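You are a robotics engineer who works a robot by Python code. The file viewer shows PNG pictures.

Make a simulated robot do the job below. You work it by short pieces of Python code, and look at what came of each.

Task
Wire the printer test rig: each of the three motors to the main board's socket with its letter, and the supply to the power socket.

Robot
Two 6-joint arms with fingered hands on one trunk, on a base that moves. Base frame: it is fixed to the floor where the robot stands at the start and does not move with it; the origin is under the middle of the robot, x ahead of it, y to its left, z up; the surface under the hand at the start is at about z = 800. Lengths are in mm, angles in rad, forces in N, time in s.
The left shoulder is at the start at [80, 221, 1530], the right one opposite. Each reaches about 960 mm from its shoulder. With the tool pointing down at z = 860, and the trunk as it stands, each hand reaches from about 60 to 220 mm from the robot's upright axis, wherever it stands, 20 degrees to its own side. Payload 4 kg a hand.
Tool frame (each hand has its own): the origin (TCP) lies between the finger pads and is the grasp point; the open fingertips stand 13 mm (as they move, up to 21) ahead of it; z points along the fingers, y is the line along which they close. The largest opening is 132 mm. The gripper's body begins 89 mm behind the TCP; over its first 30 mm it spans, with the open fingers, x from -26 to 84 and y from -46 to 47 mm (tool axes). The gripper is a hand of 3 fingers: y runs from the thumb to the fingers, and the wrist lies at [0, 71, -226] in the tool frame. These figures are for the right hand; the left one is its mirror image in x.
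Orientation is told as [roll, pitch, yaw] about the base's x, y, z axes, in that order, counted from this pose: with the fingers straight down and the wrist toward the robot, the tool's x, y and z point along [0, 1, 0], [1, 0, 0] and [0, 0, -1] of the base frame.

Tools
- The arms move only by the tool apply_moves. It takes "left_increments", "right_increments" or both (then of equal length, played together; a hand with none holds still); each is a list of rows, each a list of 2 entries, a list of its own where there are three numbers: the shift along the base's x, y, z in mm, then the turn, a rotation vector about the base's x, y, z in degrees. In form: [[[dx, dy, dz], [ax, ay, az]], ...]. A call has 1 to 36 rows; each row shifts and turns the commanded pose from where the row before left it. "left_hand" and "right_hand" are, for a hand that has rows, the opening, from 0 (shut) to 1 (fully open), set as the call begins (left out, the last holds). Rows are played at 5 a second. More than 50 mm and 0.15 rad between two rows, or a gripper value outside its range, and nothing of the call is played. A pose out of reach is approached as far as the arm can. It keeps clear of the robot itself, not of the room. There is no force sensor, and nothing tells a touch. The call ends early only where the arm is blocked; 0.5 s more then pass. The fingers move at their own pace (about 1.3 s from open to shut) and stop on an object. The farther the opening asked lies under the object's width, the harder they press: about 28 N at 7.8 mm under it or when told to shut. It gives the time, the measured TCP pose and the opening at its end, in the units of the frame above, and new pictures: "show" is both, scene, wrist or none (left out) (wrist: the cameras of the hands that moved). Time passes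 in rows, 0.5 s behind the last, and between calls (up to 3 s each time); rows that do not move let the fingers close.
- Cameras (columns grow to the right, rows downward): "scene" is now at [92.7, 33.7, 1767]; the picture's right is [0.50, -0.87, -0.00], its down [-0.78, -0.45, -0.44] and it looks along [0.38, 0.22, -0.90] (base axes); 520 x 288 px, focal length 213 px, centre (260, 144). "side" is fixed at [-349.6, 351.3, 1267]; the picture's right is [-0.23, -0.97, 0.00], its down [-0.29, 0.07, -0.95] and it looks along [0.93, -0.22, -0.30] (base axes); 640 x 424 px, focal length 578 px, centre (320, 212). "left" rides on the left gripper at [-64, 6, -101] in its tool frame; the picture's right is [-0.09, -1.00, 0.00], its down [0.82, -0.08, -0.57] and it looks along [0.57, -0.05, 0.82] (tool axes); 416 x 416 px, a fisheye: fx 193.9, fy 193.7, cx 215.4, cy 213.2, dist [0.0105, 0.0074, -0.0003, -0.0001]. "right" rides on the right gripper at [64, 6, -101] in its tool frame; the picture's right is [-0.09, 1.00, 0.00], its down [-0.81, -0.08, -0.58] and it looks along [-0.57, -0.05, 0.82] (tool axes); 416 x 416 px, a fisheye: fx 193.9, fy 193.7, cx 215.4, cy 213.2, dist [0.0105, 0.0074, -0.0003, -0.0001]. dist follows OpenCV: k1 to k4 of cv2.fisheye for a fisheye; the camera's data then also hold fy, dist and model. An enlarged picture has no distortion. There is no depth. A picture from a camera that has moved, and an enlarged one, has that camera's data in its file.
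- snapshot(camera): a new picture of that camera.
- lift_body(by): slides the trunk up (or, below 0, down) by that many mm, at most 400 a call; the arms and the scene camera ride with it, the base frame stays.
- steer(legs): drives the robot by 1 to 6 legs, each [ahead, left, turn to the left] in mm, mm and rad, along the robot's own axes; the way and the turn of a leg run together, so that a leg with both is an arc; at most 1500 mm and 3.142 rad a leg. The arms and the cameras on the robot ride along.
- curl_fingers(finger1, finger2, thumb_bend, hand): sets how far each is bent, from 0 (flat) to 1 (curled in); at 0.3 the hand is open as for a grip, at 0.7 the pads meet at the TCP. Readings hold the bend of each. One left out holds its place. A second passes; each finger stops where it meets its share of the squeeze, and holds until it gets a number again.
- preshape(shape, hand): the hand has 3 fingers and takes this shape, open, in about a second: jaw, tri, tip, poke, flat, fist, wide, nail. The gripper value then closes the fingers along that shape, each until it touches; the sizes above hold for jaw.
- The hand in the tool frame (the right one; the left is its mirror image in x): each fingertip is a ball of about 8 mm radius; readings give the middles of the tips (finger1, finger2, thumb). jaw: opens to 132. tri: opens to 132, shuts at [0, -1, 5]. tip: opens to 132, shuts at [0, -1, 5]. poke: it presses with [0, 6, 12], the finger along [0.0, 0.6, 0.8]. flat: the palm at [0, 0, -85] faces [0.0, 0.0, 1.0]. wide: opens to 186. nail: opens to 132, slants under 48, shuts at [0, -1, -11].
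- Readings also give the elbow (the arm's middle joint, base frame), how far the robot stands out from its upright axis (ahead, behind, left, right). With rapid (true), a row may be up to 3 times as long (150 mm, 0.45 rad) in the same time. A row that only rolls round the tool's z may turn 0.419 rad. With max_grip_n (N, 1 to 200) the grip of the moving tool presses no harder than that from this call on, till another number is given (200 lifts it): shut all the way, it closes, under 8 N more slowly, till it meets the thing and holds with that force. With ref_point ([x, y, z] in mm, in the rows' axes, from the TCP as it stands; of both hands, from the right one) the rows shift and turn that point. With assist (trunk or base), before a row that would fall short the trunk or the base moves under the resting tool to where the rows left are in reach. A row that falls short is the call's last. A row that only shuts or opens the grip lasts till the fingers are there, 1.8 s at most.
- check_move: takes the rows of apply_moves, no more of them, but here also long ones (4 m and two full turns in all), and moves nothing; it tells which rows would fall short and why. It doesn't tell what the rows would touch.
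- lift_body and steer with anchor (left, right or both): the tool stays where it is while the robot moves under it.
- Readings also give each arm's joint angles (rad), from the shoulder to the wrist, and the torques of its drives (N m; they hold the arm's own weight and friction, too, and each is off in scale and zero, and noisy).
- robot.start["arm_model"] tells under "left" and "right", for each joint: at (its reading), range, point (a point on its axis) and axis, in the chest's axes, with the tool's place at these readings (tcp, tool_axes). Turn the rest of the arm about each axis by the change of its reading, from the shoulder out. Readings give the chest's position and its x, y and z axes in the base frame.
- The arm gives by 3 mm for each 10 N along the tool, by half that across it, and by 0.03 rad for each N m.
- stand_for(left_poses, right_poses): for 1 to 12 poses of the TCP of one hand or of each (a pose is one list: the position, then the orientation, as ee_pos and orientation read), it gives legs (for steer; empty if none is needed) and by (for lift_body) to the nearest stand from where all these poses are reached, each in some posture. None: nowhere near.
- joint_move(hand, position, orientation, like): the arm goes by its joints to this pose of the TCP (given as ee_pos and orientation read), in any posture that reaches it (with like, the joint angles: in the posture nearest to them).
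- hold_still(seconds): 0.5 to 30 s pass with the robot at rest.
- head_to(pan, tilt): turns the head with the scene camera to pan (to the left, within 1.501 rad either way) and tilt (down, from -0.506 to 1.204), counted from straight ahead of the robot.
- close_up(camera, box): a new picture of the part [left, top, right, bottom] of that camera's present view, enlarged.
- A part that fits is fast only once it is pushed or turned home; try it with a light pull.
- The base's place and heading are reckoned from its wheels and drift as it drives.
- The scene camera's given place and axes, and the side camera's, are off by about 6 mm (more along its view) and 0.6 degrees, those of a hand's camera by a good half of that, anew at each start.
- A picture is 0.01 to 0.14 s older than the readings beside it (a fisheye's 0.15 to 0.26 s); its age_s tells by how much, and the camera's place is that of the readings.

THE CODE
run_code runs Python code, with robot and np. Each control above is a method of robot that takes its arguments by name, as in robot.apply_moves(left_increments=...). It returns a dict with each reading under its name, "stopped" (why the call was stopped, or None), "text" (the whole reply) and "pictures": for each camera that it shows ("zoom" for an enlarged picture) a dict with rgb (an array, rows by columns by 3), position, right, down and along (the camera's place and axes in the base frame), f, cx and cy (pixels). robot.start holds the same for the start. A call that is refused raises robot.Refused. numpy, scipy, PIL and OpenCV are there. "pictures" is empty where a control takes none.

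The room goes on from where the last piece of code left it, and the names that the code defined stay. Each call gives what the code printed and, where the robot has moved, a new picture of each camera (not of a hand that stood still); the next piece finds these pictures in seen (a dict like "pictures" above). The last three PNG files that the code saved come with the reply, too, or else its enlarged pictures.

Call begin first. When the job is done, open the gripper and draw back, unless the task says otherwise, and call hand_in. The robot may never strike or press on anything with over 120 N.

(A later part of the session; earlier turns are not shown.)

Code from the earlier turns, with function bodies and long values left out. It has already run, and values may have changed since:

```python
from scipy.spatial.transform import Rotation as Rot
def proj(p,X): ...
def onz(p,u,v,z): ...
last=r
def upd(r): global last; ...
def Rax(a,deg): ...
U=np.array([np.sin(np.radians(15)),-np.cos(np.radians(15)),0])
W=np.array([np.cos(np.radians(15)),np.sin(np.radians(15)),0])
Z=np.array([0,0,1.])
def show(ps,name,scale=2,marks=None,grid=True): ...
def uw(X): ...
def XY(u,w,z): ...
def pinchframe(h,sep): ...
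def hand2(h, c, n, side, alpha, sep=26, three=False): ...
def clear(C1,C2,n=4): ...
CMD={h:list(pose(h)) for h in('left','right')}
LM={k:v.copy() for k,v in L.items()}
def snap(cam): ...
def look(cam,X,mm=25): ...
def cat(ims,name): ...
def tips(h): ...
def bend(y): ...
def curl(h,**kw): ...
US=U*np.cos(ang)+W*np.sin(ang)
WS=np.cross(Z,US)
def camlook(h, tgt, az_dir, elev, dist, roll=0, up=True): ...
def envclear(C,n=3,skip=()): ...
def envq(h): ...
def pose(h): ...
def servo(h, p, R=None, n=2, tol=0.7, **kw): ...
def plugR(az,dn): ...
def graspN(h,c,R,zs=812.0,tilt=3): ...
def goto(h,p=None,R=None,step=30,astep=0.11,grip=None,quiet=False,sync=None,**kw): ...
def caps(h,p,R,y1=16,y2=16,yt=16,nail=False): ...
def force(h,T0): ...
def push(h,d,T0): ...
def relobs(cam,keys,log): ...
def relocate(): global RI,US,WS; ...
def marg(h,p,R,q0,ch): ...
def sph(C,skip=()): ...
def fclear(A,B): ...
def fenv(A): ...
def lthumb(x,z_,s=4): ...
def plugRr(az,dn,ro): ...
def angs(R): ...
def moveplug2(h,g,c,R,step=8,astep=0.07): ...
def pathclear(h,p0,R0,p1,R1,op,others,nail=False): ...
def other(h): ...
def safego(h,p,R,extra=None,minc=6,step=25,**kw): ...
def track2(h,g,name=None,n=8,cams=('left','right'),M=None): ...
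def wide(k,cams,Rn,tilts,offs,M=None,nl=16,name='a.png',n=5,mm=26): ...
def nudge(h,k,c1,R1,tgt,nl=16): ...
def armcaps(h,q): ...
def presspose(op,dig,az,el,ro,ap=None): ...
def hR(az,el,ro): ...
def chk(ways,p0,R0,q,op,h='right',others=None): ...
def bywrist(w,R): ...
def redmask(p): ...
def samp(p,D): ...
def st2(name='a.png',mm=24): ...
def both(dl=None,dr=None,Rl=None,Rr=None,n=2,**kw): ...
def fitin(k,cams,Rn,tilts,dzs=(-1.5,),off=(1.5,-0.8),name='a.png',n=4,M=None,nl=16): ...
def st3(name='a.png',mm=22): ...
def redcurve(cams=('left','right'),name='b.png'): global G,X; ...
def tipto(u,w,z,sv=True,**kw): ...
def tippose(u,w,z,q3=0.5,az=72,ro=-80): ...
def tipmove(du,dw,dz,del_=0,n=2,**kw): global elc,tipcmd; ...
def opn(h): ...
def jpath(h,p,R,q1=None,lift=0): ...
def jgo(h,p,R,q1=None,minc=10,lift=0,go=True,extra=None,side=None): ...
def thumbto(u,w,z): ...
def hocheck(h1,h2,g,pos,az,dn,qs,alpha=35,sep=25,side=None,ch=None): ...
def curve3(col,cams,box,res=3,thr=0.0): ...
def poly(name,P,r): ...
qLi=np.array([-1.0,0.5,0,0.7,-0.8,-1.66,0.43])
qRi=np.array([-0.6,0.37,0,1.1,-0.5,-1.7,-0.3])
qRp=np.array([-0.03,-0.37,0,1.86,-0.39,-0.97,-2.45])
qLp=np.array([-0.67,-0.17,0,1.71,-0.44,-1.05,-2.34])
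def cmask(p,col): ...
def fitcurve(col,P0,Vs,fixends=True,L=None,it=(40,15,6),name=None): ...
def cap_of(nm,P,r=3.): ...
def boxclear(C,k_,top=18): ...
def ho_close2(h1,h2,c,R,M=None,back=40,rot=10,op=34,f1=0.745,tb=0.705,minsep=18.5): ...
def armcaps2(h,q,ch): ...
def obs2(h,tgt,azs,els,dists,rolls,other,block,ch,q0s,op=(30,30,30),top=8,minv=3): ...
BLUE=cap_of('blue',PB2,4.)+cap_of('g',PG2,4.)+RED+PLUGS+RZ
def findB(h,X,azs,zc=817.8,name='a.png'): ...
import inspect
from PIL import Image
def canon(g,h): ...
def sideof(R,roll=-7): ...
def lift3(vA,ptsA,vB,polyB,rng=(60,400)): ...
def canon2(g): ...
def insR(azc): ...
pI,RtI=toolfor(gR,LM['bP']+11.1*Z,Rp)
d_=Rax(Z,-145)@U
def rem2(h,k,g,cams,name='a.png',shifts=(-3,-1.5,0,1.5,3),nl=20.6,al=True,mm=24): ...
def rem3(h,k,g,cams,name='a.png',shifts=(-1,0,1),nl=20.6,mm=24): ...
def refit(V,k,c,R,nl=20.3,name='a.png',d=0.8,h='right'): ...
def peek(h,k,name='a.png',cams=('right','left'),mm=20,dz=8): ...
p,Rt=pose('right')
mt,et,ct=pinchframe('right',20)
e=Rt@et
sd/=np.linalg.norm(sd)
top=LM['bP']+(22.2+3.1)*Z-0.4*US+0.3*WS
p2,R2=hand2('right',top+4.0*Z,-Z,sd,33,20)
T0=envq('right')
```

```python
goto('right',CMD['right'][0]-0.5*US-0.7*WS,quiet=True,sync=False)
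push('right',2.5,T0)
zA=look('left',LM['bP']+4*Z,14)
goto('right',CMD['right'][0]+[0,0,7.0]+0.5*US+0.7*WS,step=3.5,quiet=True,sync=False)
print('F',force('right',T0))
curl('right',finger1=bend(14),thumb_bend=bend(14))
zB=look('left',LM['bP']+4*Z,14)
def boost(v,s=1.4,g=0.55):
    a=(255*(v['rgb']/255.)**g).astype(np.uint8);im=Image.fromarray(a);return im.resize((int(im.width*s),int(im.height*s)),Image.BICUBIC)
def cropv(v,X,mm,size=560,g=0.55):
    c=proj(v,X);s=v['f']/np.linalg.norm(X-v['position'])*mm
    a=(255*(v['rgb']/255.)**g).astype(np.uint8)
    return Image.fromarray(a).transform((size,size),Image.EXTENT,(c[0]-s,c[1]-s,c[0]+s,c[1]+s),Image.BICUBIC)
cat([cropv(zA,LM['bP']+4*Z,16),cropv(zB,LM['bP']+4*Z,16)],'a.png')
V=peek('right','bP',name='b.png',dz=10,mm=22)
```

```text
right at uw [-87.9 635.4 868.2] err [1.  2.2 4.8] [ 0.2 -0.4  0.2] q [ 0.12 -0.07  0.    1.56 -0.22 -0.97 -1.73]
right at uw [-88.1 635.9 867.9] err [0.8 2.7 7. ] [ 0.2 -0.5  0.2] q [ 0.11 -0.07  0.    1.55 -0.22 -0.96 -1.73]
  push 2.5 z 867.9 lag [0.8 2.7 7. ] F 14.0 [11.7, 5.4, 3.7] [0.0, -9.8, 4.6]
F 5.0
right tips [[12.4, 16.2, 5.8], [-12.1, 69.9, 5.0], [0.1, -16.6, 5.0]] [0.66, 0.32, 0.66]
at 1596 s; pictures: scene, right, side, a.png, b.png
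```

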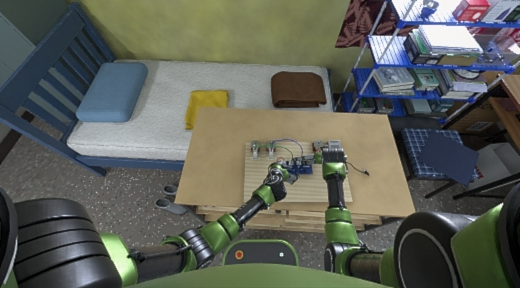

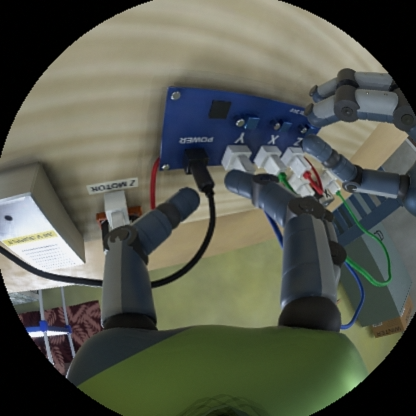

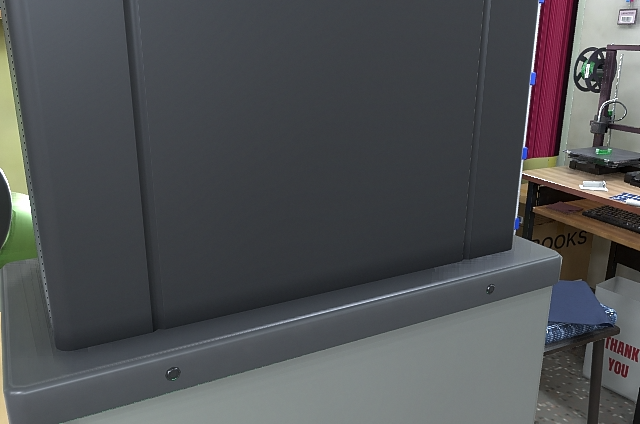

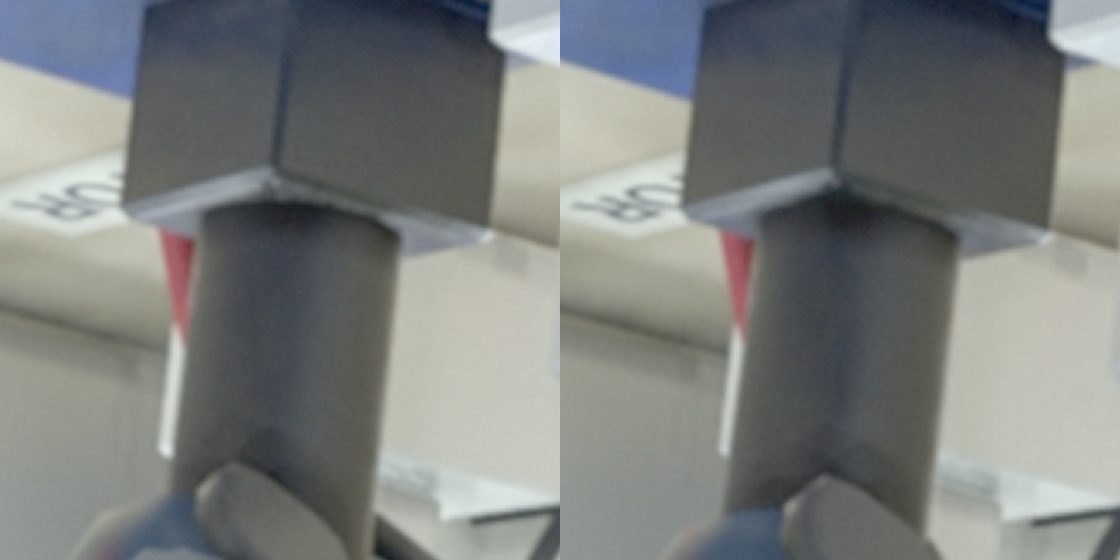

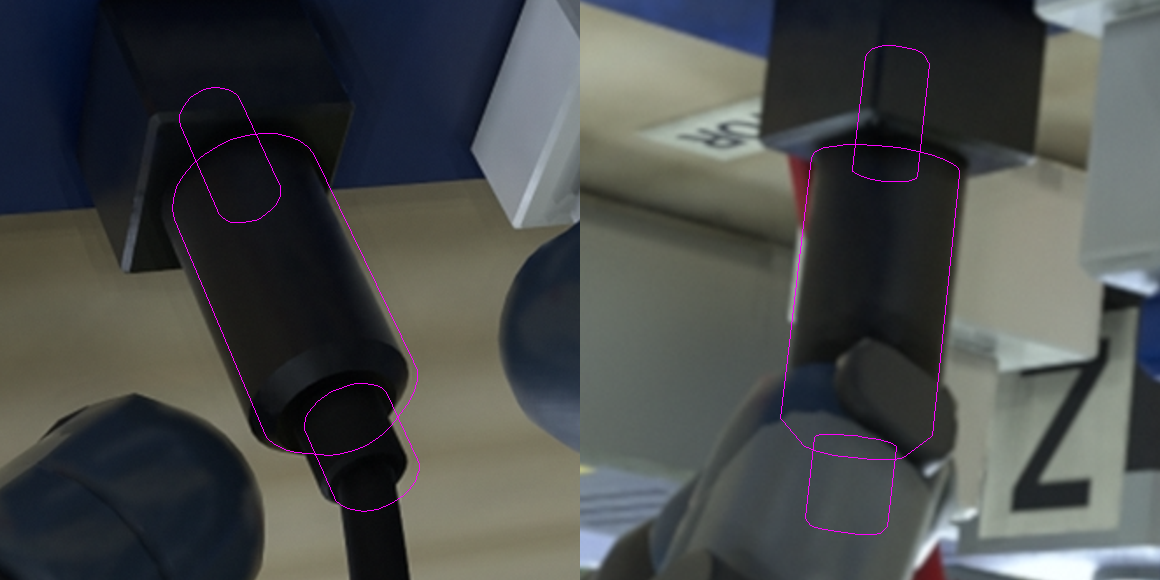

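```python
pl,Rl=CMD['left']
print(safego('left',pl+70*d_+45*Z,Rl,step=20))
pr,Rr=CMD['right']
goto('right',pr+20*U-20*W+5*Z,step=7,quiet=True,sync=False)
vr1=snap('right')
goto('right',pr+20*U-70*W+15*Z,step=12,quiet=True,sync=False)
vr2=snap('right');vl=snap('left')
zs=look('scene',XY(40,580,830),260)
show([vr1,vr2,vl],'a.png',1.2);show(zs,'b.png',2.2)
```

```text
clear 20.6 [40.0, 27.9]
True
at 1604 s; pictures: scene, right, left, side, a.png, b.png
```

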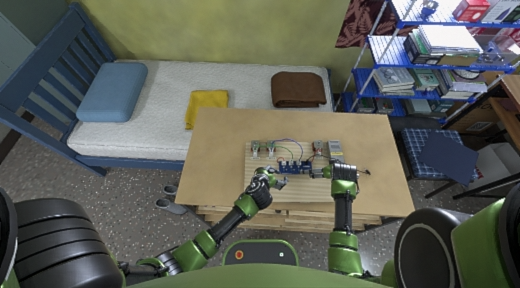

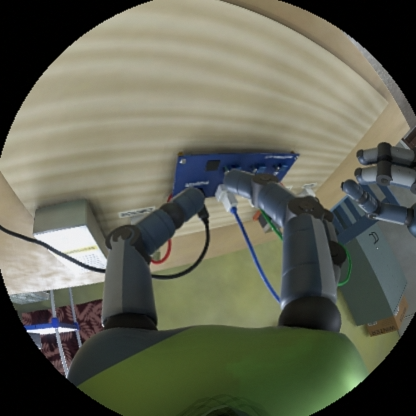

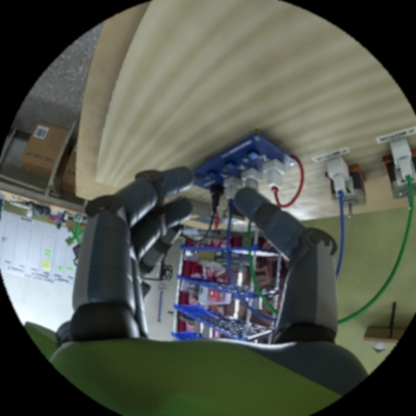

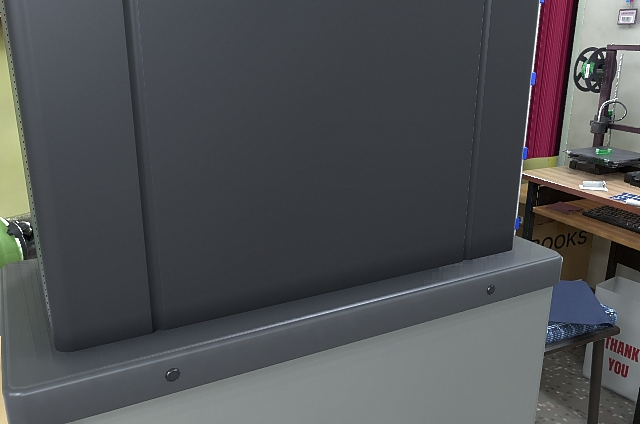

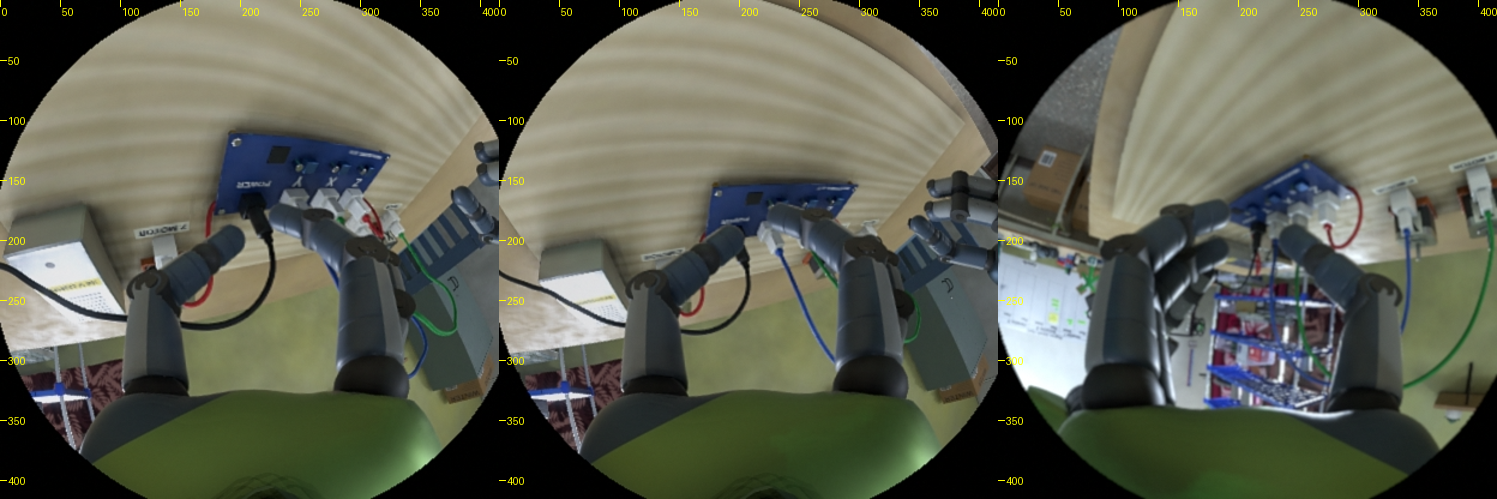

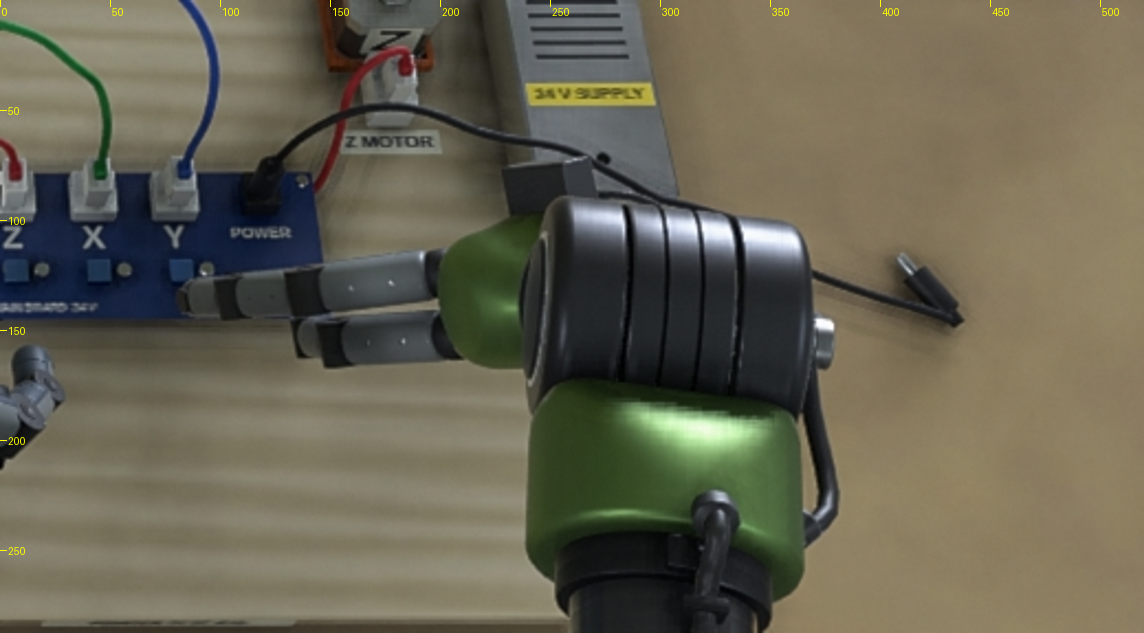

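```python
cR0=onz(zs,422,131,806);print(uw(cR0))
pr,Rr=CMD['right']
goto('right',pr-50*W+60*Z,step=25,quiet=True)
best=[]
for az in (-90,-70,-50,-110):
  for ro in (0,-45,45,-90,90):
    p,R=camlook('right',cR0,Rax(Z,az)@U,40,210,ro)
    m,q=marg('right',p,R,last['right_joint angles'],np.array(last['chest position']))
    best.append((np.abs(q-np.array(last['right_joint angles'])).sum(),az,ro,m,envclear(caps('right',p,R,16,70,16),1)[0][0],uw(p).round(),p,R,q))
for b in sorted(best,key=lambda t:t[0])[:8]: print(b[:6],b[8].round(1))
```

```text
[208.803 603.169 806.   ]
(np.float64(2.0242235477197115), -90, 0, 0.98, 45.2, array([209., 531., 860.])) [ 0.7 -0.   0.   1.5 -0.4 -0.9 -2. ]
(np.float64(2.200896833316346), -110, 0, 0.85, 45.2, array([184., 535., 860.])) [ 0.6 -0.   0.   1.5 -0.6 -1.2 -1.5]
(np.float64(2.47348364448749), -90, 45, 0.66, 40.8, array([205., 532., 861.])) [ 0.9  0.2  0.   1.2 -0.  -1.3 -1.8]
(np.float64(2.573496852623833), -110, 45, 0.6, 40.8, array([181., 537., 861.])) [ 0.8  0.1  0.   1.4 -0.1 -1.4 -1.4]
(np.float64(2.750606026156039), -70, 0, 0.39, 45.2, array([233., 535., 860.])) [ 0.8  0.1  0.   1.4 -0.1 -0.8 -2.6]
(np.float64(2.9762352135872554), -70, 45, 0.74, 40.8, array([230., 535., 861.])) [ 0.9  0.4  0.   1.  -0.  -1.3 -2.2]
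(np.float64(2.989062993453543), -110, -45, 1.03, 15.6, array([188., 535., 861.])) [ 0.4 -0.1  0.   1.4 -1.3 -0.9 -1.4]
(np.float64(3.258883492197835), -90, -45, 0.97, 15.6, array([212., 532., 861.])) [ 0.6 -0.2  0.   1.5 -1.2 -0.3 -1.8]
at 1606 s; pictures: scene, right, side
```

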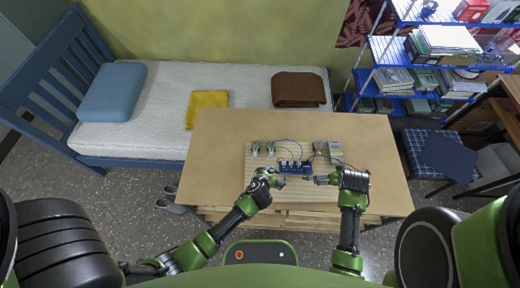

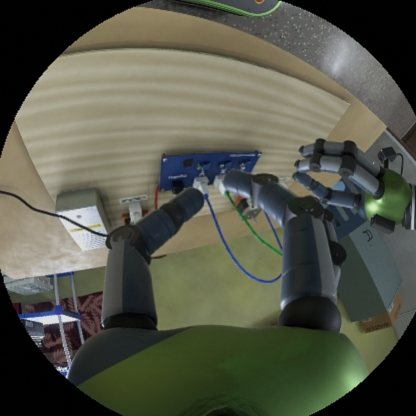

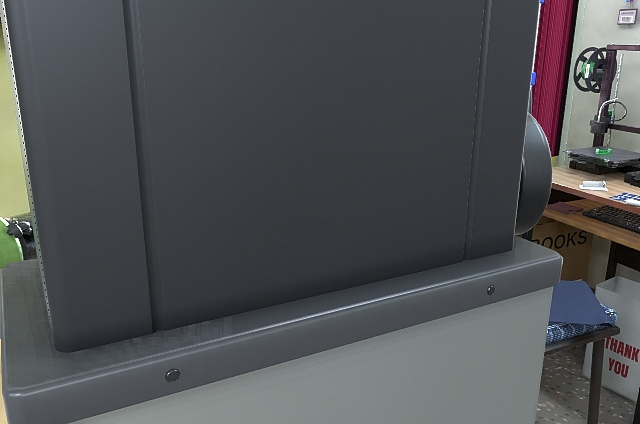

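```python
curl('right',finger1=bend(28),finger2=bend(28),thumb_bend=bend(28))
p,R=camlook('right',cR0,-W,40,220,0)
ok=safego('right',XY(90,490,930),Rot.from_rotvec(0.5*Rot.from_matrix(R@CMD['right'][1].T).as_rotvec()).as_matrix()@CMD['right'][1])
if ok: ok=safego('right',p-20*W+30*Z,R)
if ok: ok=safego('right',p,R)
vr=snap('right');zr=look('right',cR0,45);zs=look('scene',XY(90,620,830),200)
show([zr,vr],'a.png',1.7);show(zs,'b.png',2.2)
```

```text
right tips [[11.5, 28.9, 5.0], [-12.2, 31.6, 6.8], [0.1, -31.3, 3.5]] [0.57, 0.55, 0.57]
  clear 99.0 [99.0, 99.0]
  clear 82.4 [99.0, 99.0]
  clear 52.4 [99.0, 99.0]
at 1614 s; pictures: scene, right, side, a.png, b.png
```

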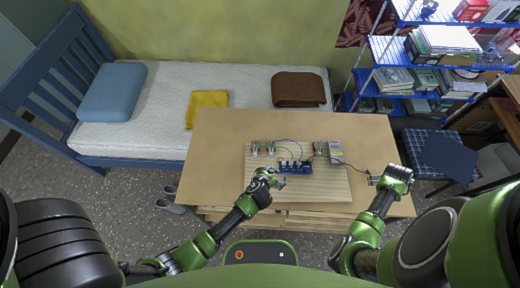

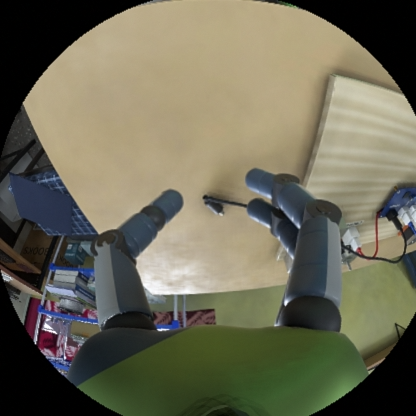

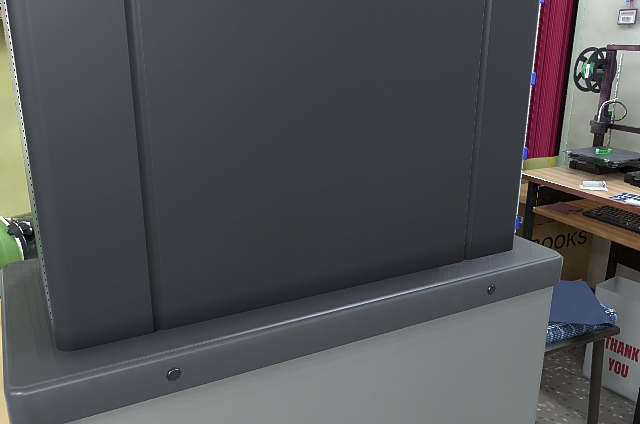

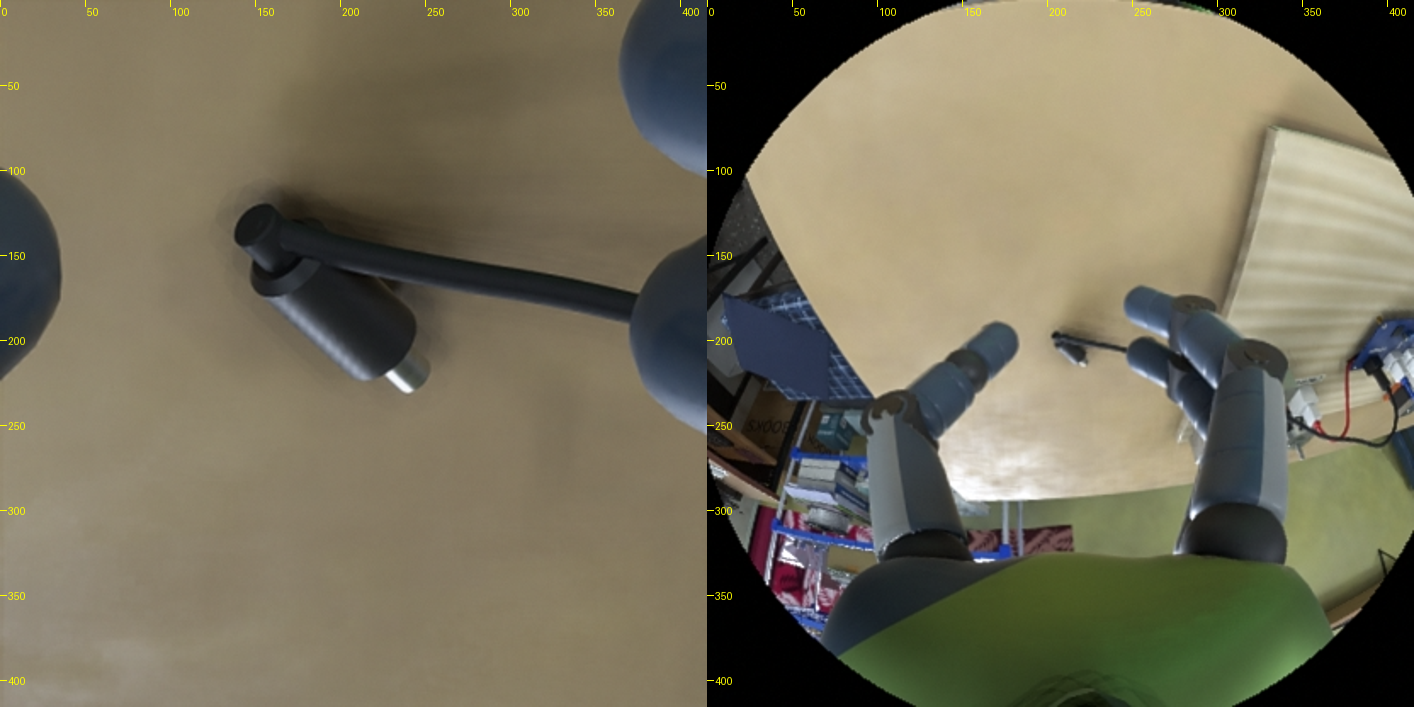

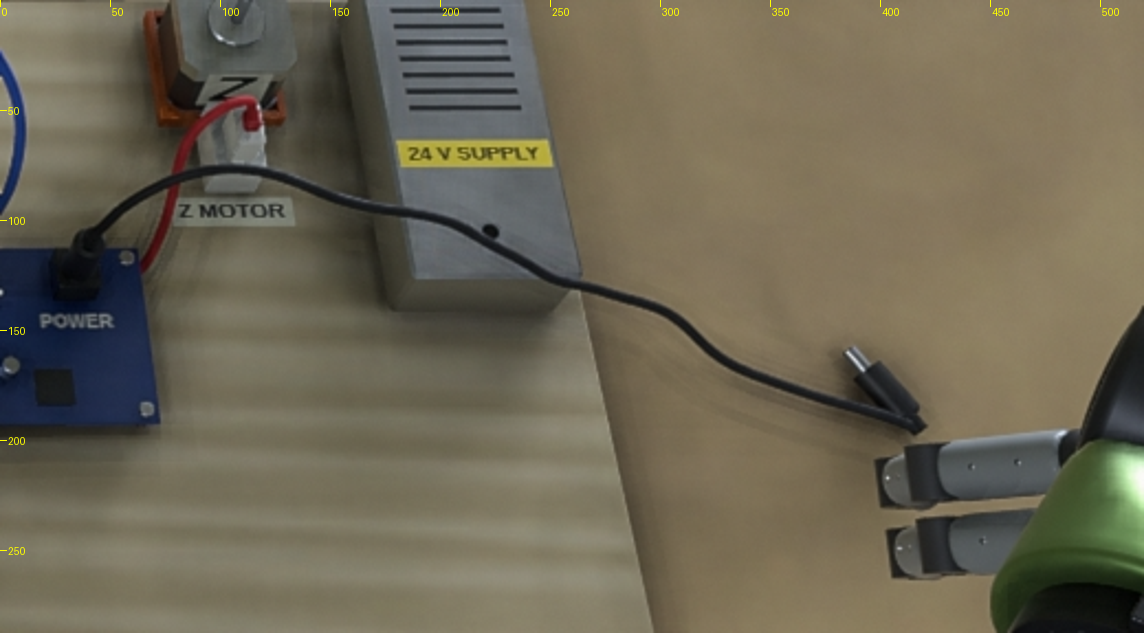

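```python
KB=lift3(zr,[(175,140),(250,156),(310,168),(370,180)],zs,[(417,194),(390,185),(360,177),(335,167),(318,156),(305,143),(285,135),(262,129),(245,122),(225,111)],rng=(150,300))
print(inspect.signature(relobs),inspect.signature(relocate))
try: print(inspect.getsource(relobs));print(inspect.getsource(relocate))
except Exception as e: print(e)
pr,Rr=CMD['right']
print(safego('right',XY(170,490,940),Rr))
print(safego('right',XY(-60,470,960),RtI))
pl,Rl=CMD['left'];print(safego('left',XY(-330,490,960),Rl))
print(np.round(last['left_joint angles'],2),np.round(last['right_joint angles'],2),last['chest position'])
print({k:v for k,v in last.items() if 'base' in k or 'stands' in k or 'out' in k})
```

```text
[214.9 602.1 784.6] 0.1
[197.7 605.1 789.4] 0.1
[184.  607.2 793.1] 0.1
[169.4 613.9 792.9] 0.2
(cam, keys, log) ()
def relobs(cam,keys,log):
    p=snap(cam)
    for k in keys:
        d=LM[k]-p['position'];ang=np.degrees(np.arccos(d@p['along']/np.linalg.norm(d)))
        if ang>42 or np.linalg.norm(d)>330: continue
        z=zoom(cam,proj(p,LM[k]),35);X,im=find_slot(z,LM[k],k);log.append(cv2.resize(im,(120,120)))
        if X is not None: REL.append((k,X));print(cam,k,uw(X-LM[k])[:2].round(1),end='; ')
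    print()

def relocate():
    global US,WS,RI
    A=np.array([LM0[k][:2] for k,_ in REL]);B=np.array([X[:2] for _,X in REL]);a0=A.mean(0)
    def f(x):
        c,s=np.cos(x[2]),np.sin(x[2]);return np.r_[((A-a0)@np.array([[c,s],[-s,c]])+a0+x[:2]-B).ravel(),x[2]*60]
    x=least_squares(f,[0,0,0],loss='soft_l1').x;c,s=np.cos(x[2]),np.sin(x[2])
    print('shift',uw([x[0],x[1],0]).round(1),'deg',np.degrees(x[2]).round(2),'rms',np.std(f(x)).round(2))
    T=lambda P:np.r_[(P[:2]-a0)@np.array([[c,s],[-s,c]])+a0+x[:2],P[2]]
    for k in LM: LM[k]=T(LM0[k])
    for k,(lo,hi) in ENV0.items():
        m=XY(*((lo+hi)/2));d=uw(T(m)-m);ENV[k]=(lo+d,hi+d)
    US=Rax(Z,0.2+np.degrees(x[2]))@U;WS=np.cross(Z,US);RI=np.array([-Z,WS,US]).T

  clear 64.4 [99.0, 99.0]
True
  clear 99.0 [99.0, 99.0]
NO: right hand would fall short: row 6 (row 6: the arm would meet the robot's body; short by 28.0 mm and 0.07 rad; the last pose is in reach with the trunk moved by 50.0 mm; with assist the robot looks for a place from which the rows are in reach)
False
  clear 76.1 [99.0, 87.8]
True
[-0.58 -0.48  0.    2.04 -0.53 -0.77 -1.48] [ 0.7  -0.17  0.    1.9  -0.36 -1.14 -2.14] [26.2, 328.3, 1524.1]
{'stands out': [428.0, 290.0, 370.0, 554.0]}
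at 1618 s; pictures: scene, right, left, side
```

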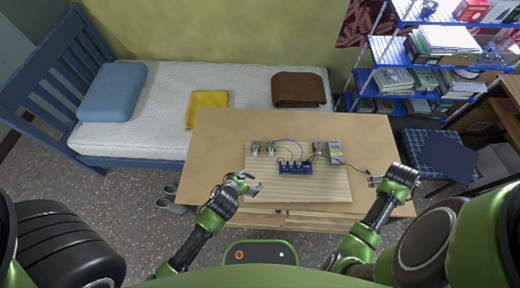

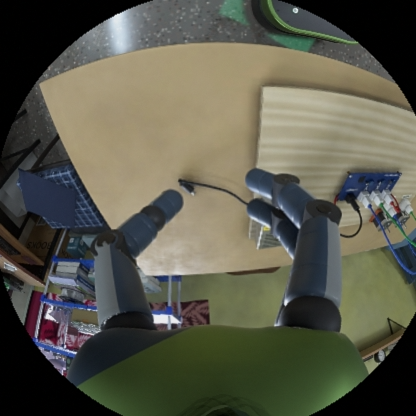

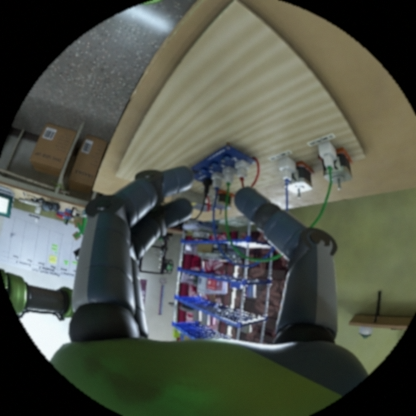

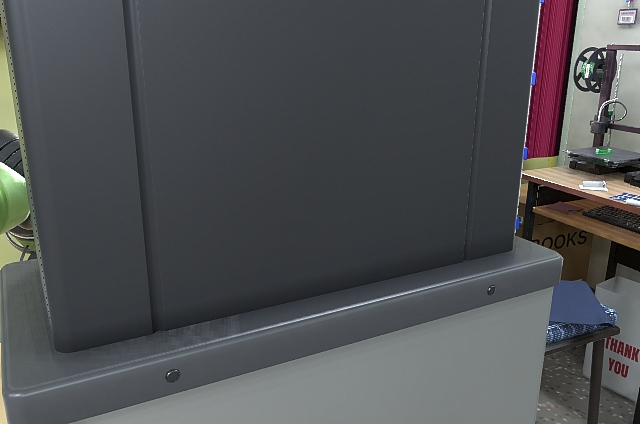

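```python
print(safego('right',XY(-30,520,945),RtI))
ch0=np.array(last['chest position']);print(uw(ch0),{k:last[k] for k in last if k.startswith('base') or 'heading' in k})
print([k for k in last.keys()])
pA,RA=graspN('left',XY(160,610,812),plugR(170,0),806)
for su,sw,sz in [(330,-70,1520),(380,-70,1520),(330,0,1520),(380,0,1520),(380,-35,1520),(420,-35,1520)]:
    ch=ch0+su*U+sw*W;ch[2]=sz;o=[]
    for p in (pA,pA+90*Z-30*W):
        m,q=max((marg('left',p,RA,q0,ch) for q0 in (qLp,qLi,[-0.6,0,0,1.4,-0.5,-1,-2.2])),key=lambda t:t[0]);o.append((m,q[1].round(2)))
    for azs in (-70,-40,-10):
      for X in (XY(195,570,865),LM['sup']+18*Z):
        p,R=hand2('right',X,-Z,Rax(Z,azs)@U,33,23.5)
        m,q=max((marg('right',p,R,q0,ch) for q0 in (qRp,qRi,[0.2,0,0,1.45,-0.1,-1,-1.9])),key=lambda t:t[0]);o.append((azs,m,float(q[1].round(2))))
    print(su,sw,o)
```

```text
clear 99.0 [99.0, 99.0]
True
[-310.551  110.233 1524.1  ] {'robot x, y, heading': [25.3, 331.1, 0.267]}
['stopped', 'text', 'time_s', 'left_ee_pos', 'left_orientation', 'left_opening', 'left_shape', 'left_bend', 'left_fingertips', 'left_joint angles', 'left_joint torques', 'left_elbow', 'right_ee_pos', 'right_orientation', 'right_opening', 'right_shape', 'right_bend', 'right_fingertips', 'right_joint angles', 'right_joint torques', 'right_elbow', 'trunk travel left (down, up)', 'robot x, y, heading', 'stands out', 'chest position', 'chest axes', 'head pan, tilt', 'pictures']
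330 -70 [(-1, np.float64(0.75)), (0.56, np.float64(0.46)), (-70, 0.72, -0.05), (-70, 0.65, 0.26), (-40, 1.01, -0.07), (-40, 0.97, 0.2), (-10, 0.61, 0.02), (-10, 1.02, 0.25)]
380 -70 [(0.3, np.float64(0.67)), (0.44, np.float64(0.35)), (-70, 0.65, -0.02), (-70, 0.62, 0.34), (-40, 0.99, -0.05), (-40, 0.94, 0.26), (-10, 0.78, 0.02), (-10, 1.07, 0.29)]
330 0 [(0.62, np.float64(0.49)), (0.62, np.float64(0.29)), (-70, 0.7, -0.23), (-70, 0.56, 0.08), (-40, 0.83, -0.25), (-40, 0.9, 0.02), (-10, 0.59, -0.17), (-10, 1.06, 0.05)]
380 0 [(0.65, np.float64(0.34)), (0.52, np.float64(0.19)), (-70, 0.61, -0.19), (-70, 0.52, 0.16), (-40, 0.85, -0.23), (-40, 0.85, 0.08), (-10, 0.79, -0.17), (-10, 1.11, 0.1)]
380 -35 [(0.64, np.float64(0.46)), (0.48, np.float64(0.27)), (-70, 0.63, -0.11), (-70, 0.56, 0.25), (-40, 0.93, -0.14), (-40, 0.89, 0.17), (-10, 0.79, -0.08), (-10, 1.14, 0.19)]
420 -35 [(0.5, np.float64(0.36)), (0.39, np.float64(0.2)), (-70, 0.57, -0.06), (-70, 0.55, 0.32), (-40, 0.93, -0.11), (-40, 0.87, 0.23), (-10, 0.93, -0.07), (-10, 1.14, 0.24)]
at 1621 s; pictures: scene, right, side
```

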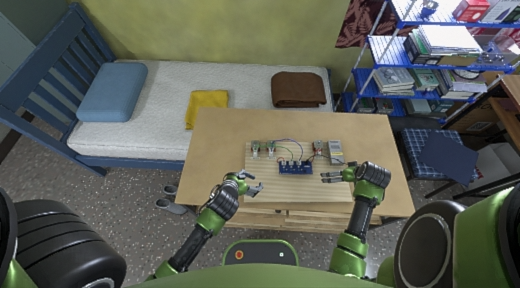

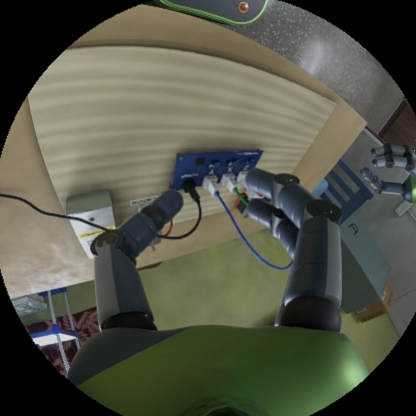

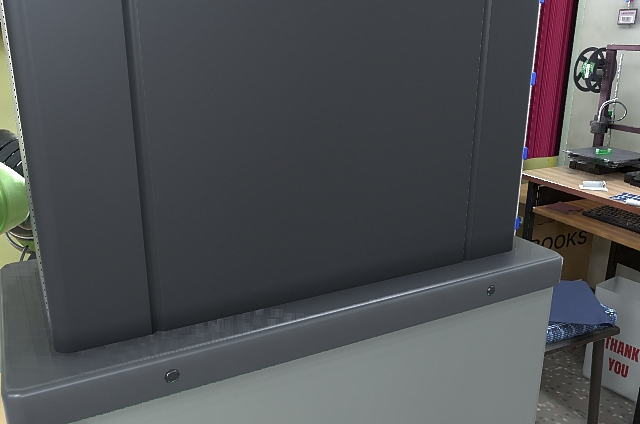

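```python
hp=last['head pan, tilt'];print(hp)
r=upd(robot.head_to(pan=-1.25,tilt=1.1));v=r['pictures']['scene']
foot=[XY(70+a,45+b,0) for a in(-300,0,300) for b in(-290,0,290)]
show(v,'a.png',2.2,marks=foot+[XY(70+400,45+b,z) for b in (0,200,400) for z in (900,)])
upd(robot.head_to(pan=hp[0],tilt=hp[1]));print(last['stands out'])
```

```text
[0.0, 1.052]
[437.0, 290.0, 371.0, 406.0]
at 1625 s; pictures: scene, side, a.png
```

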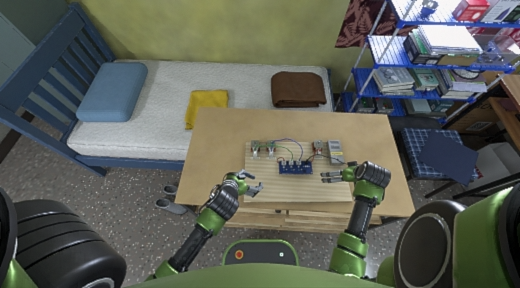

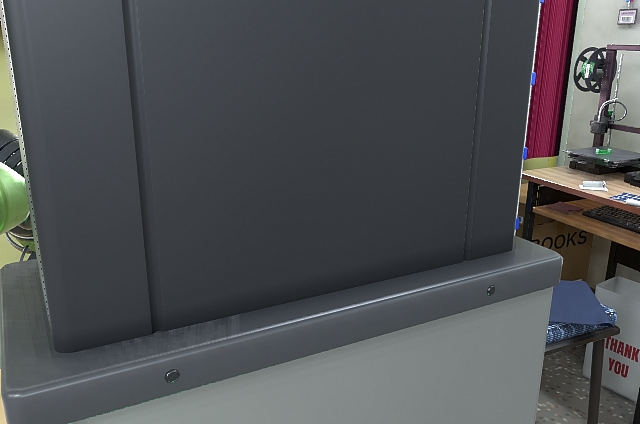

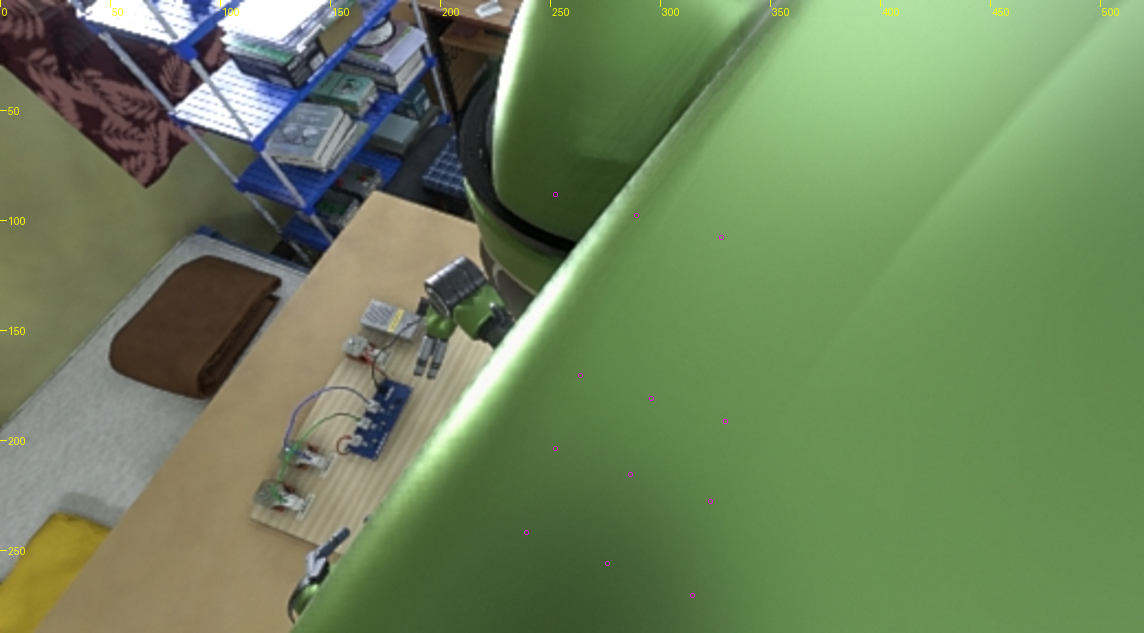

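```python
p,R=camlook('right',XY(200,150,0),W,72,1150,0,up=False)
cands=[]
for ro in range(-180,180,30):
  for tg in (XY(200,150,0),XY(200,330,0)):
    pos=XY(180,420,1020);d=pos-tg;dist=np.linalg.norm(d);hd=d*[1,1,0];el=np.degrees(np.arctan2(d[2],np.linalg.norm(hd)))
    p,R=camlook('right',tg,hd/np.linalg.norm(hd),el,dist,ro)
    m,q=marg('right',p,R,last['right_joint angles'],np.array(last['chest position']))
    if m>0.15: cands.append((np.abs(q-np.array(last['right_joint angles'])).sum(),ro,m,uw(p).round(),p,R,q))
cands.sort(key=lambda t:t[0])
for b in cands[:4]: print(b[:4],b[6].round(1))
b=cands[0]
ok=safego('right',b[4],b[5])
v=snap('right');show(v,'a.png',2.2,marks=foot)
```

```text
(np.float64(2.1160532363301265), 150, 0.21, array([186., 406., 901.])) [ 0.4 -0.1  0.   1.6 -0.8 -1.2 -2.8]
(np.float64(2.4408508760202685), 150, 0.24, array([185., 385., 906.])) [ 0.4 -0.   0.   1.5 -0.9 -1.4 -2.8]
(np.float64(2.4432597806893224), -180, 0.5, array([183., 405., 901.])) [ 0.5  0.1  0.   1.4 -0.9 -1.5 -2.4]
(np.float64(2.902331770416602), -180, 0.35, array([182., 384., 906.])) [ 0.5  0.1  0.   1.2 -1.  -1.7 -2.4]
  clear 84.7 [99.0, 99.0]
at 1629 s; pictures: scene, right, side, a.png
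```

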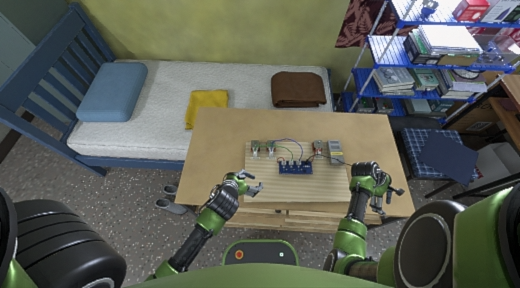

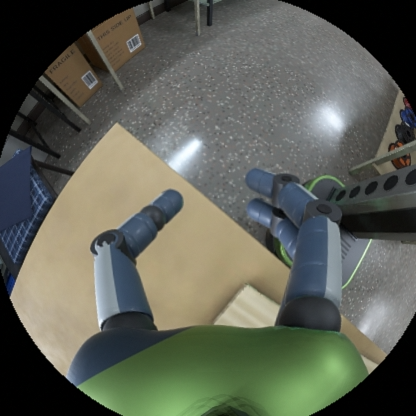

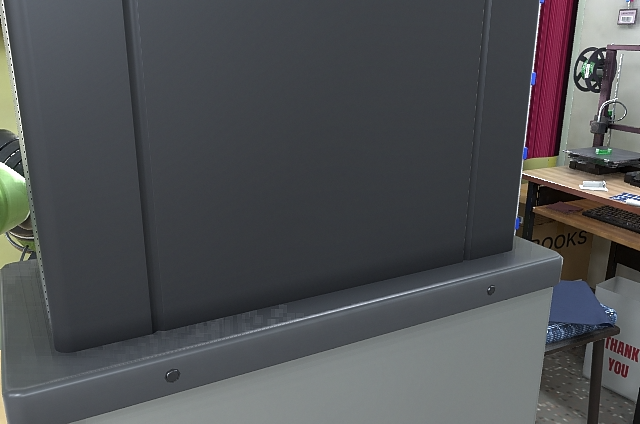

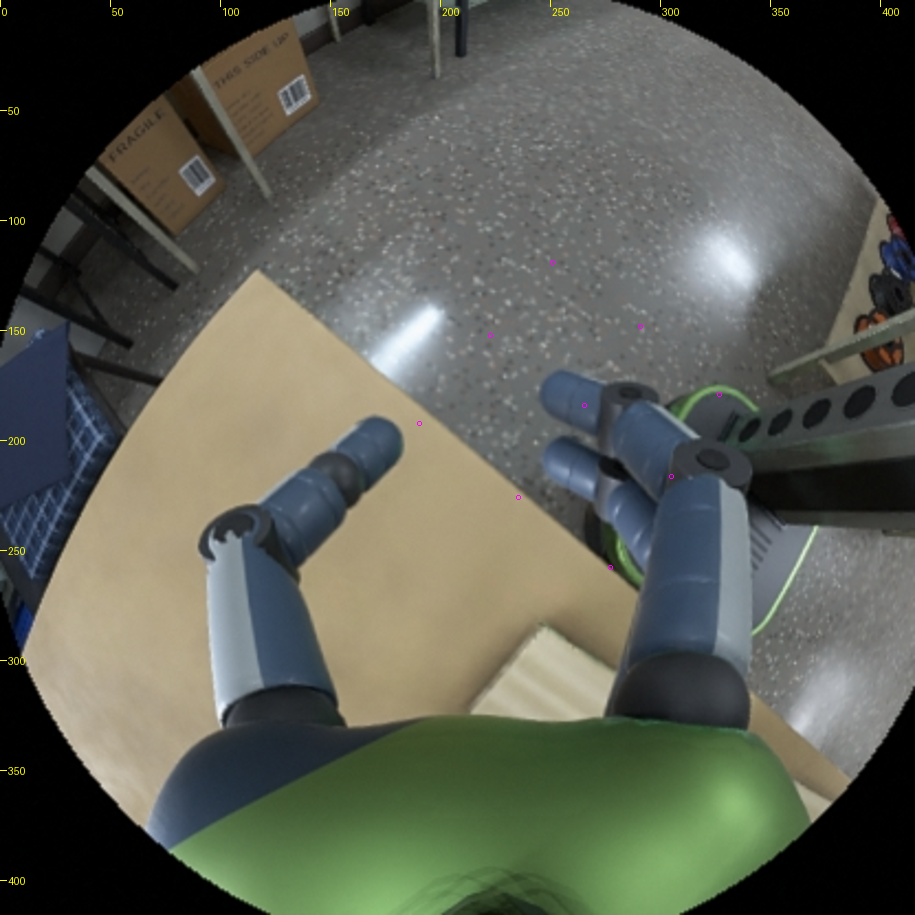

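```python
print(safego('right',XY(-60,530,945),RtI))
r=upd(robot.steer(legs=[[-45,0,0],[0,-380,0]]));print(r['stopped'],r['robot x, y, heading'],uw(r['chest position']))
for h in ('left','right'): CMD[h]=list(pose(h));print(h,uw(pose(h)[0]).round())
OFFC={}
zs=look('scene',XY(60,620,830),230);show(zs,'a.png',2.2,marks=[LM['sup'],LM['bP'],LM['mZ']])
```

```text
clear 87.3 [99.0, 99.0]
True
None [81.8, -51.7, 0.256] [  75.605   64.634 1523.6  ]
left [ 53. 446. 960.]
right [324. 484. 945.]
at 1635 s; pictures: scene, right, left, side, a.png
```

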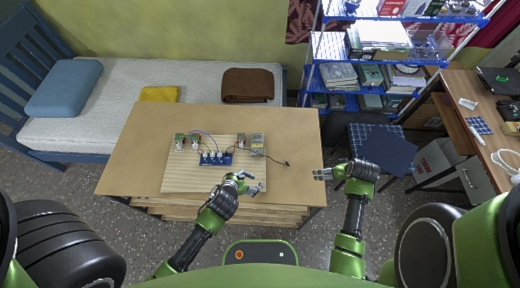

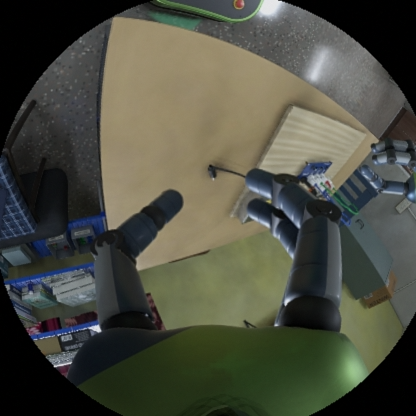

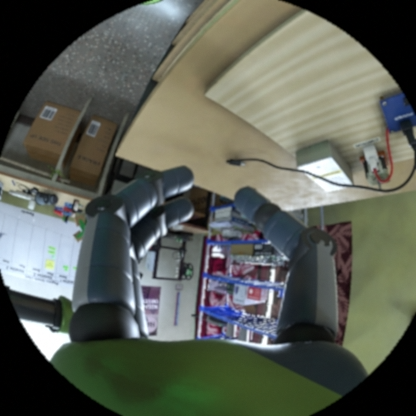

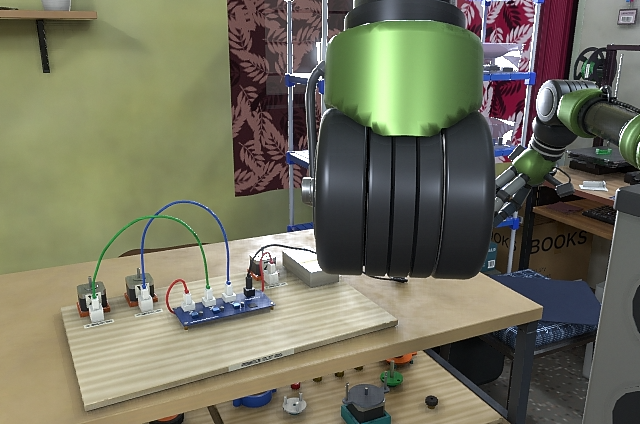

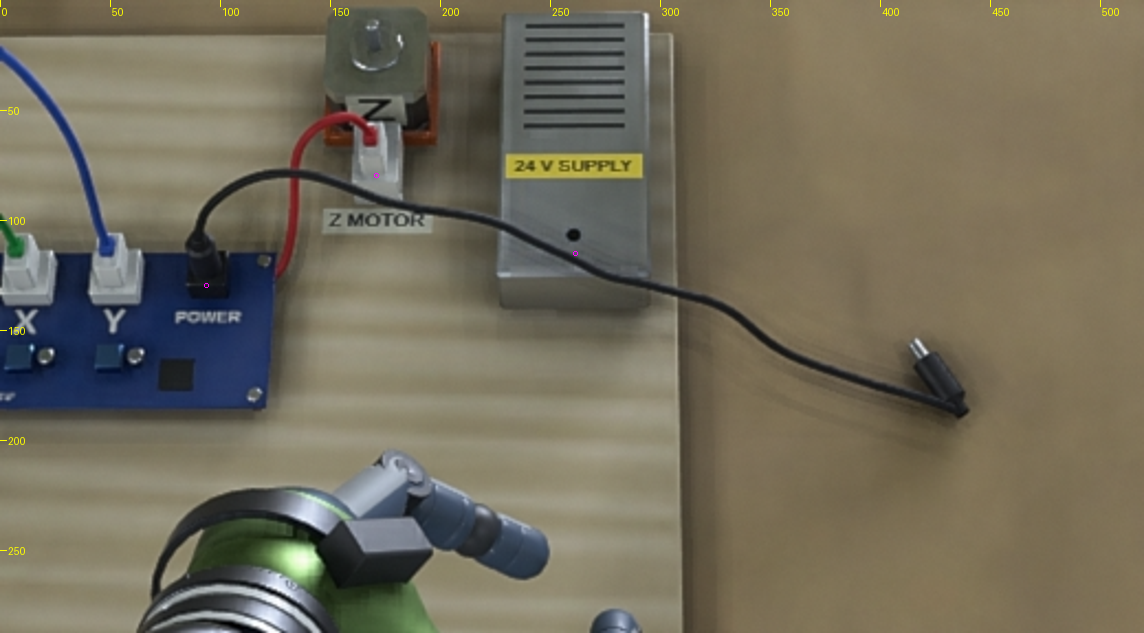

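```python
ch=np.array(last['chest position'])
tgt=XY(150,605,815)
p,R=camlook('right',tgt,Rax(Z,-60)@U,35,230,0);print(uw(p),safego('right',p,R))
p,R=camlook('left',XY(110,620,830),Rax(Z,-140)@U,38,235,0);print(uw(p),marg('left',p,R,last['left_joint angles'],ch))
BK0=poly('bk',[LM['bP']+28*Z,XY(-70,635,890),XY(-30,640,885),XY(30,640,858),XY(90,618,848),XY(150,600,825),XY(205,590,808)],4) if False else None
P=[LM['bP']+28*Z,XY(-70,635,890),XY(-30,640,885),XY(30,640,858),XY(90,618,848),XY(150,600,825),XY(205,590,808)]
BK0=[('bk%d'%i,a,b,4.0) for i,(a,b) in enumerate(zip(P[:-1],P[1:]))]
print(safego('left',p,R,extra=BLUE+BK0))
zl=look('left',XY(140,610,825),100);zr=look('right',XY(140,610,825),100)
show([zl,zr],'a.png',1.8,marks=[LM['sup']])
```

```text
clear 59.0 [98.6, 99.0]
[196.536 524.08  874.143] True
[ 38.045 559.416 897.025] (0.89, array([-0.463, -0.025,  0.   ,  1.61 , -0.526, -1.114, -1.756]))
  clear 55.3 [76.2, 54.6]
True
at 1640 s; pictures: scene, right, left, side, a.png
```

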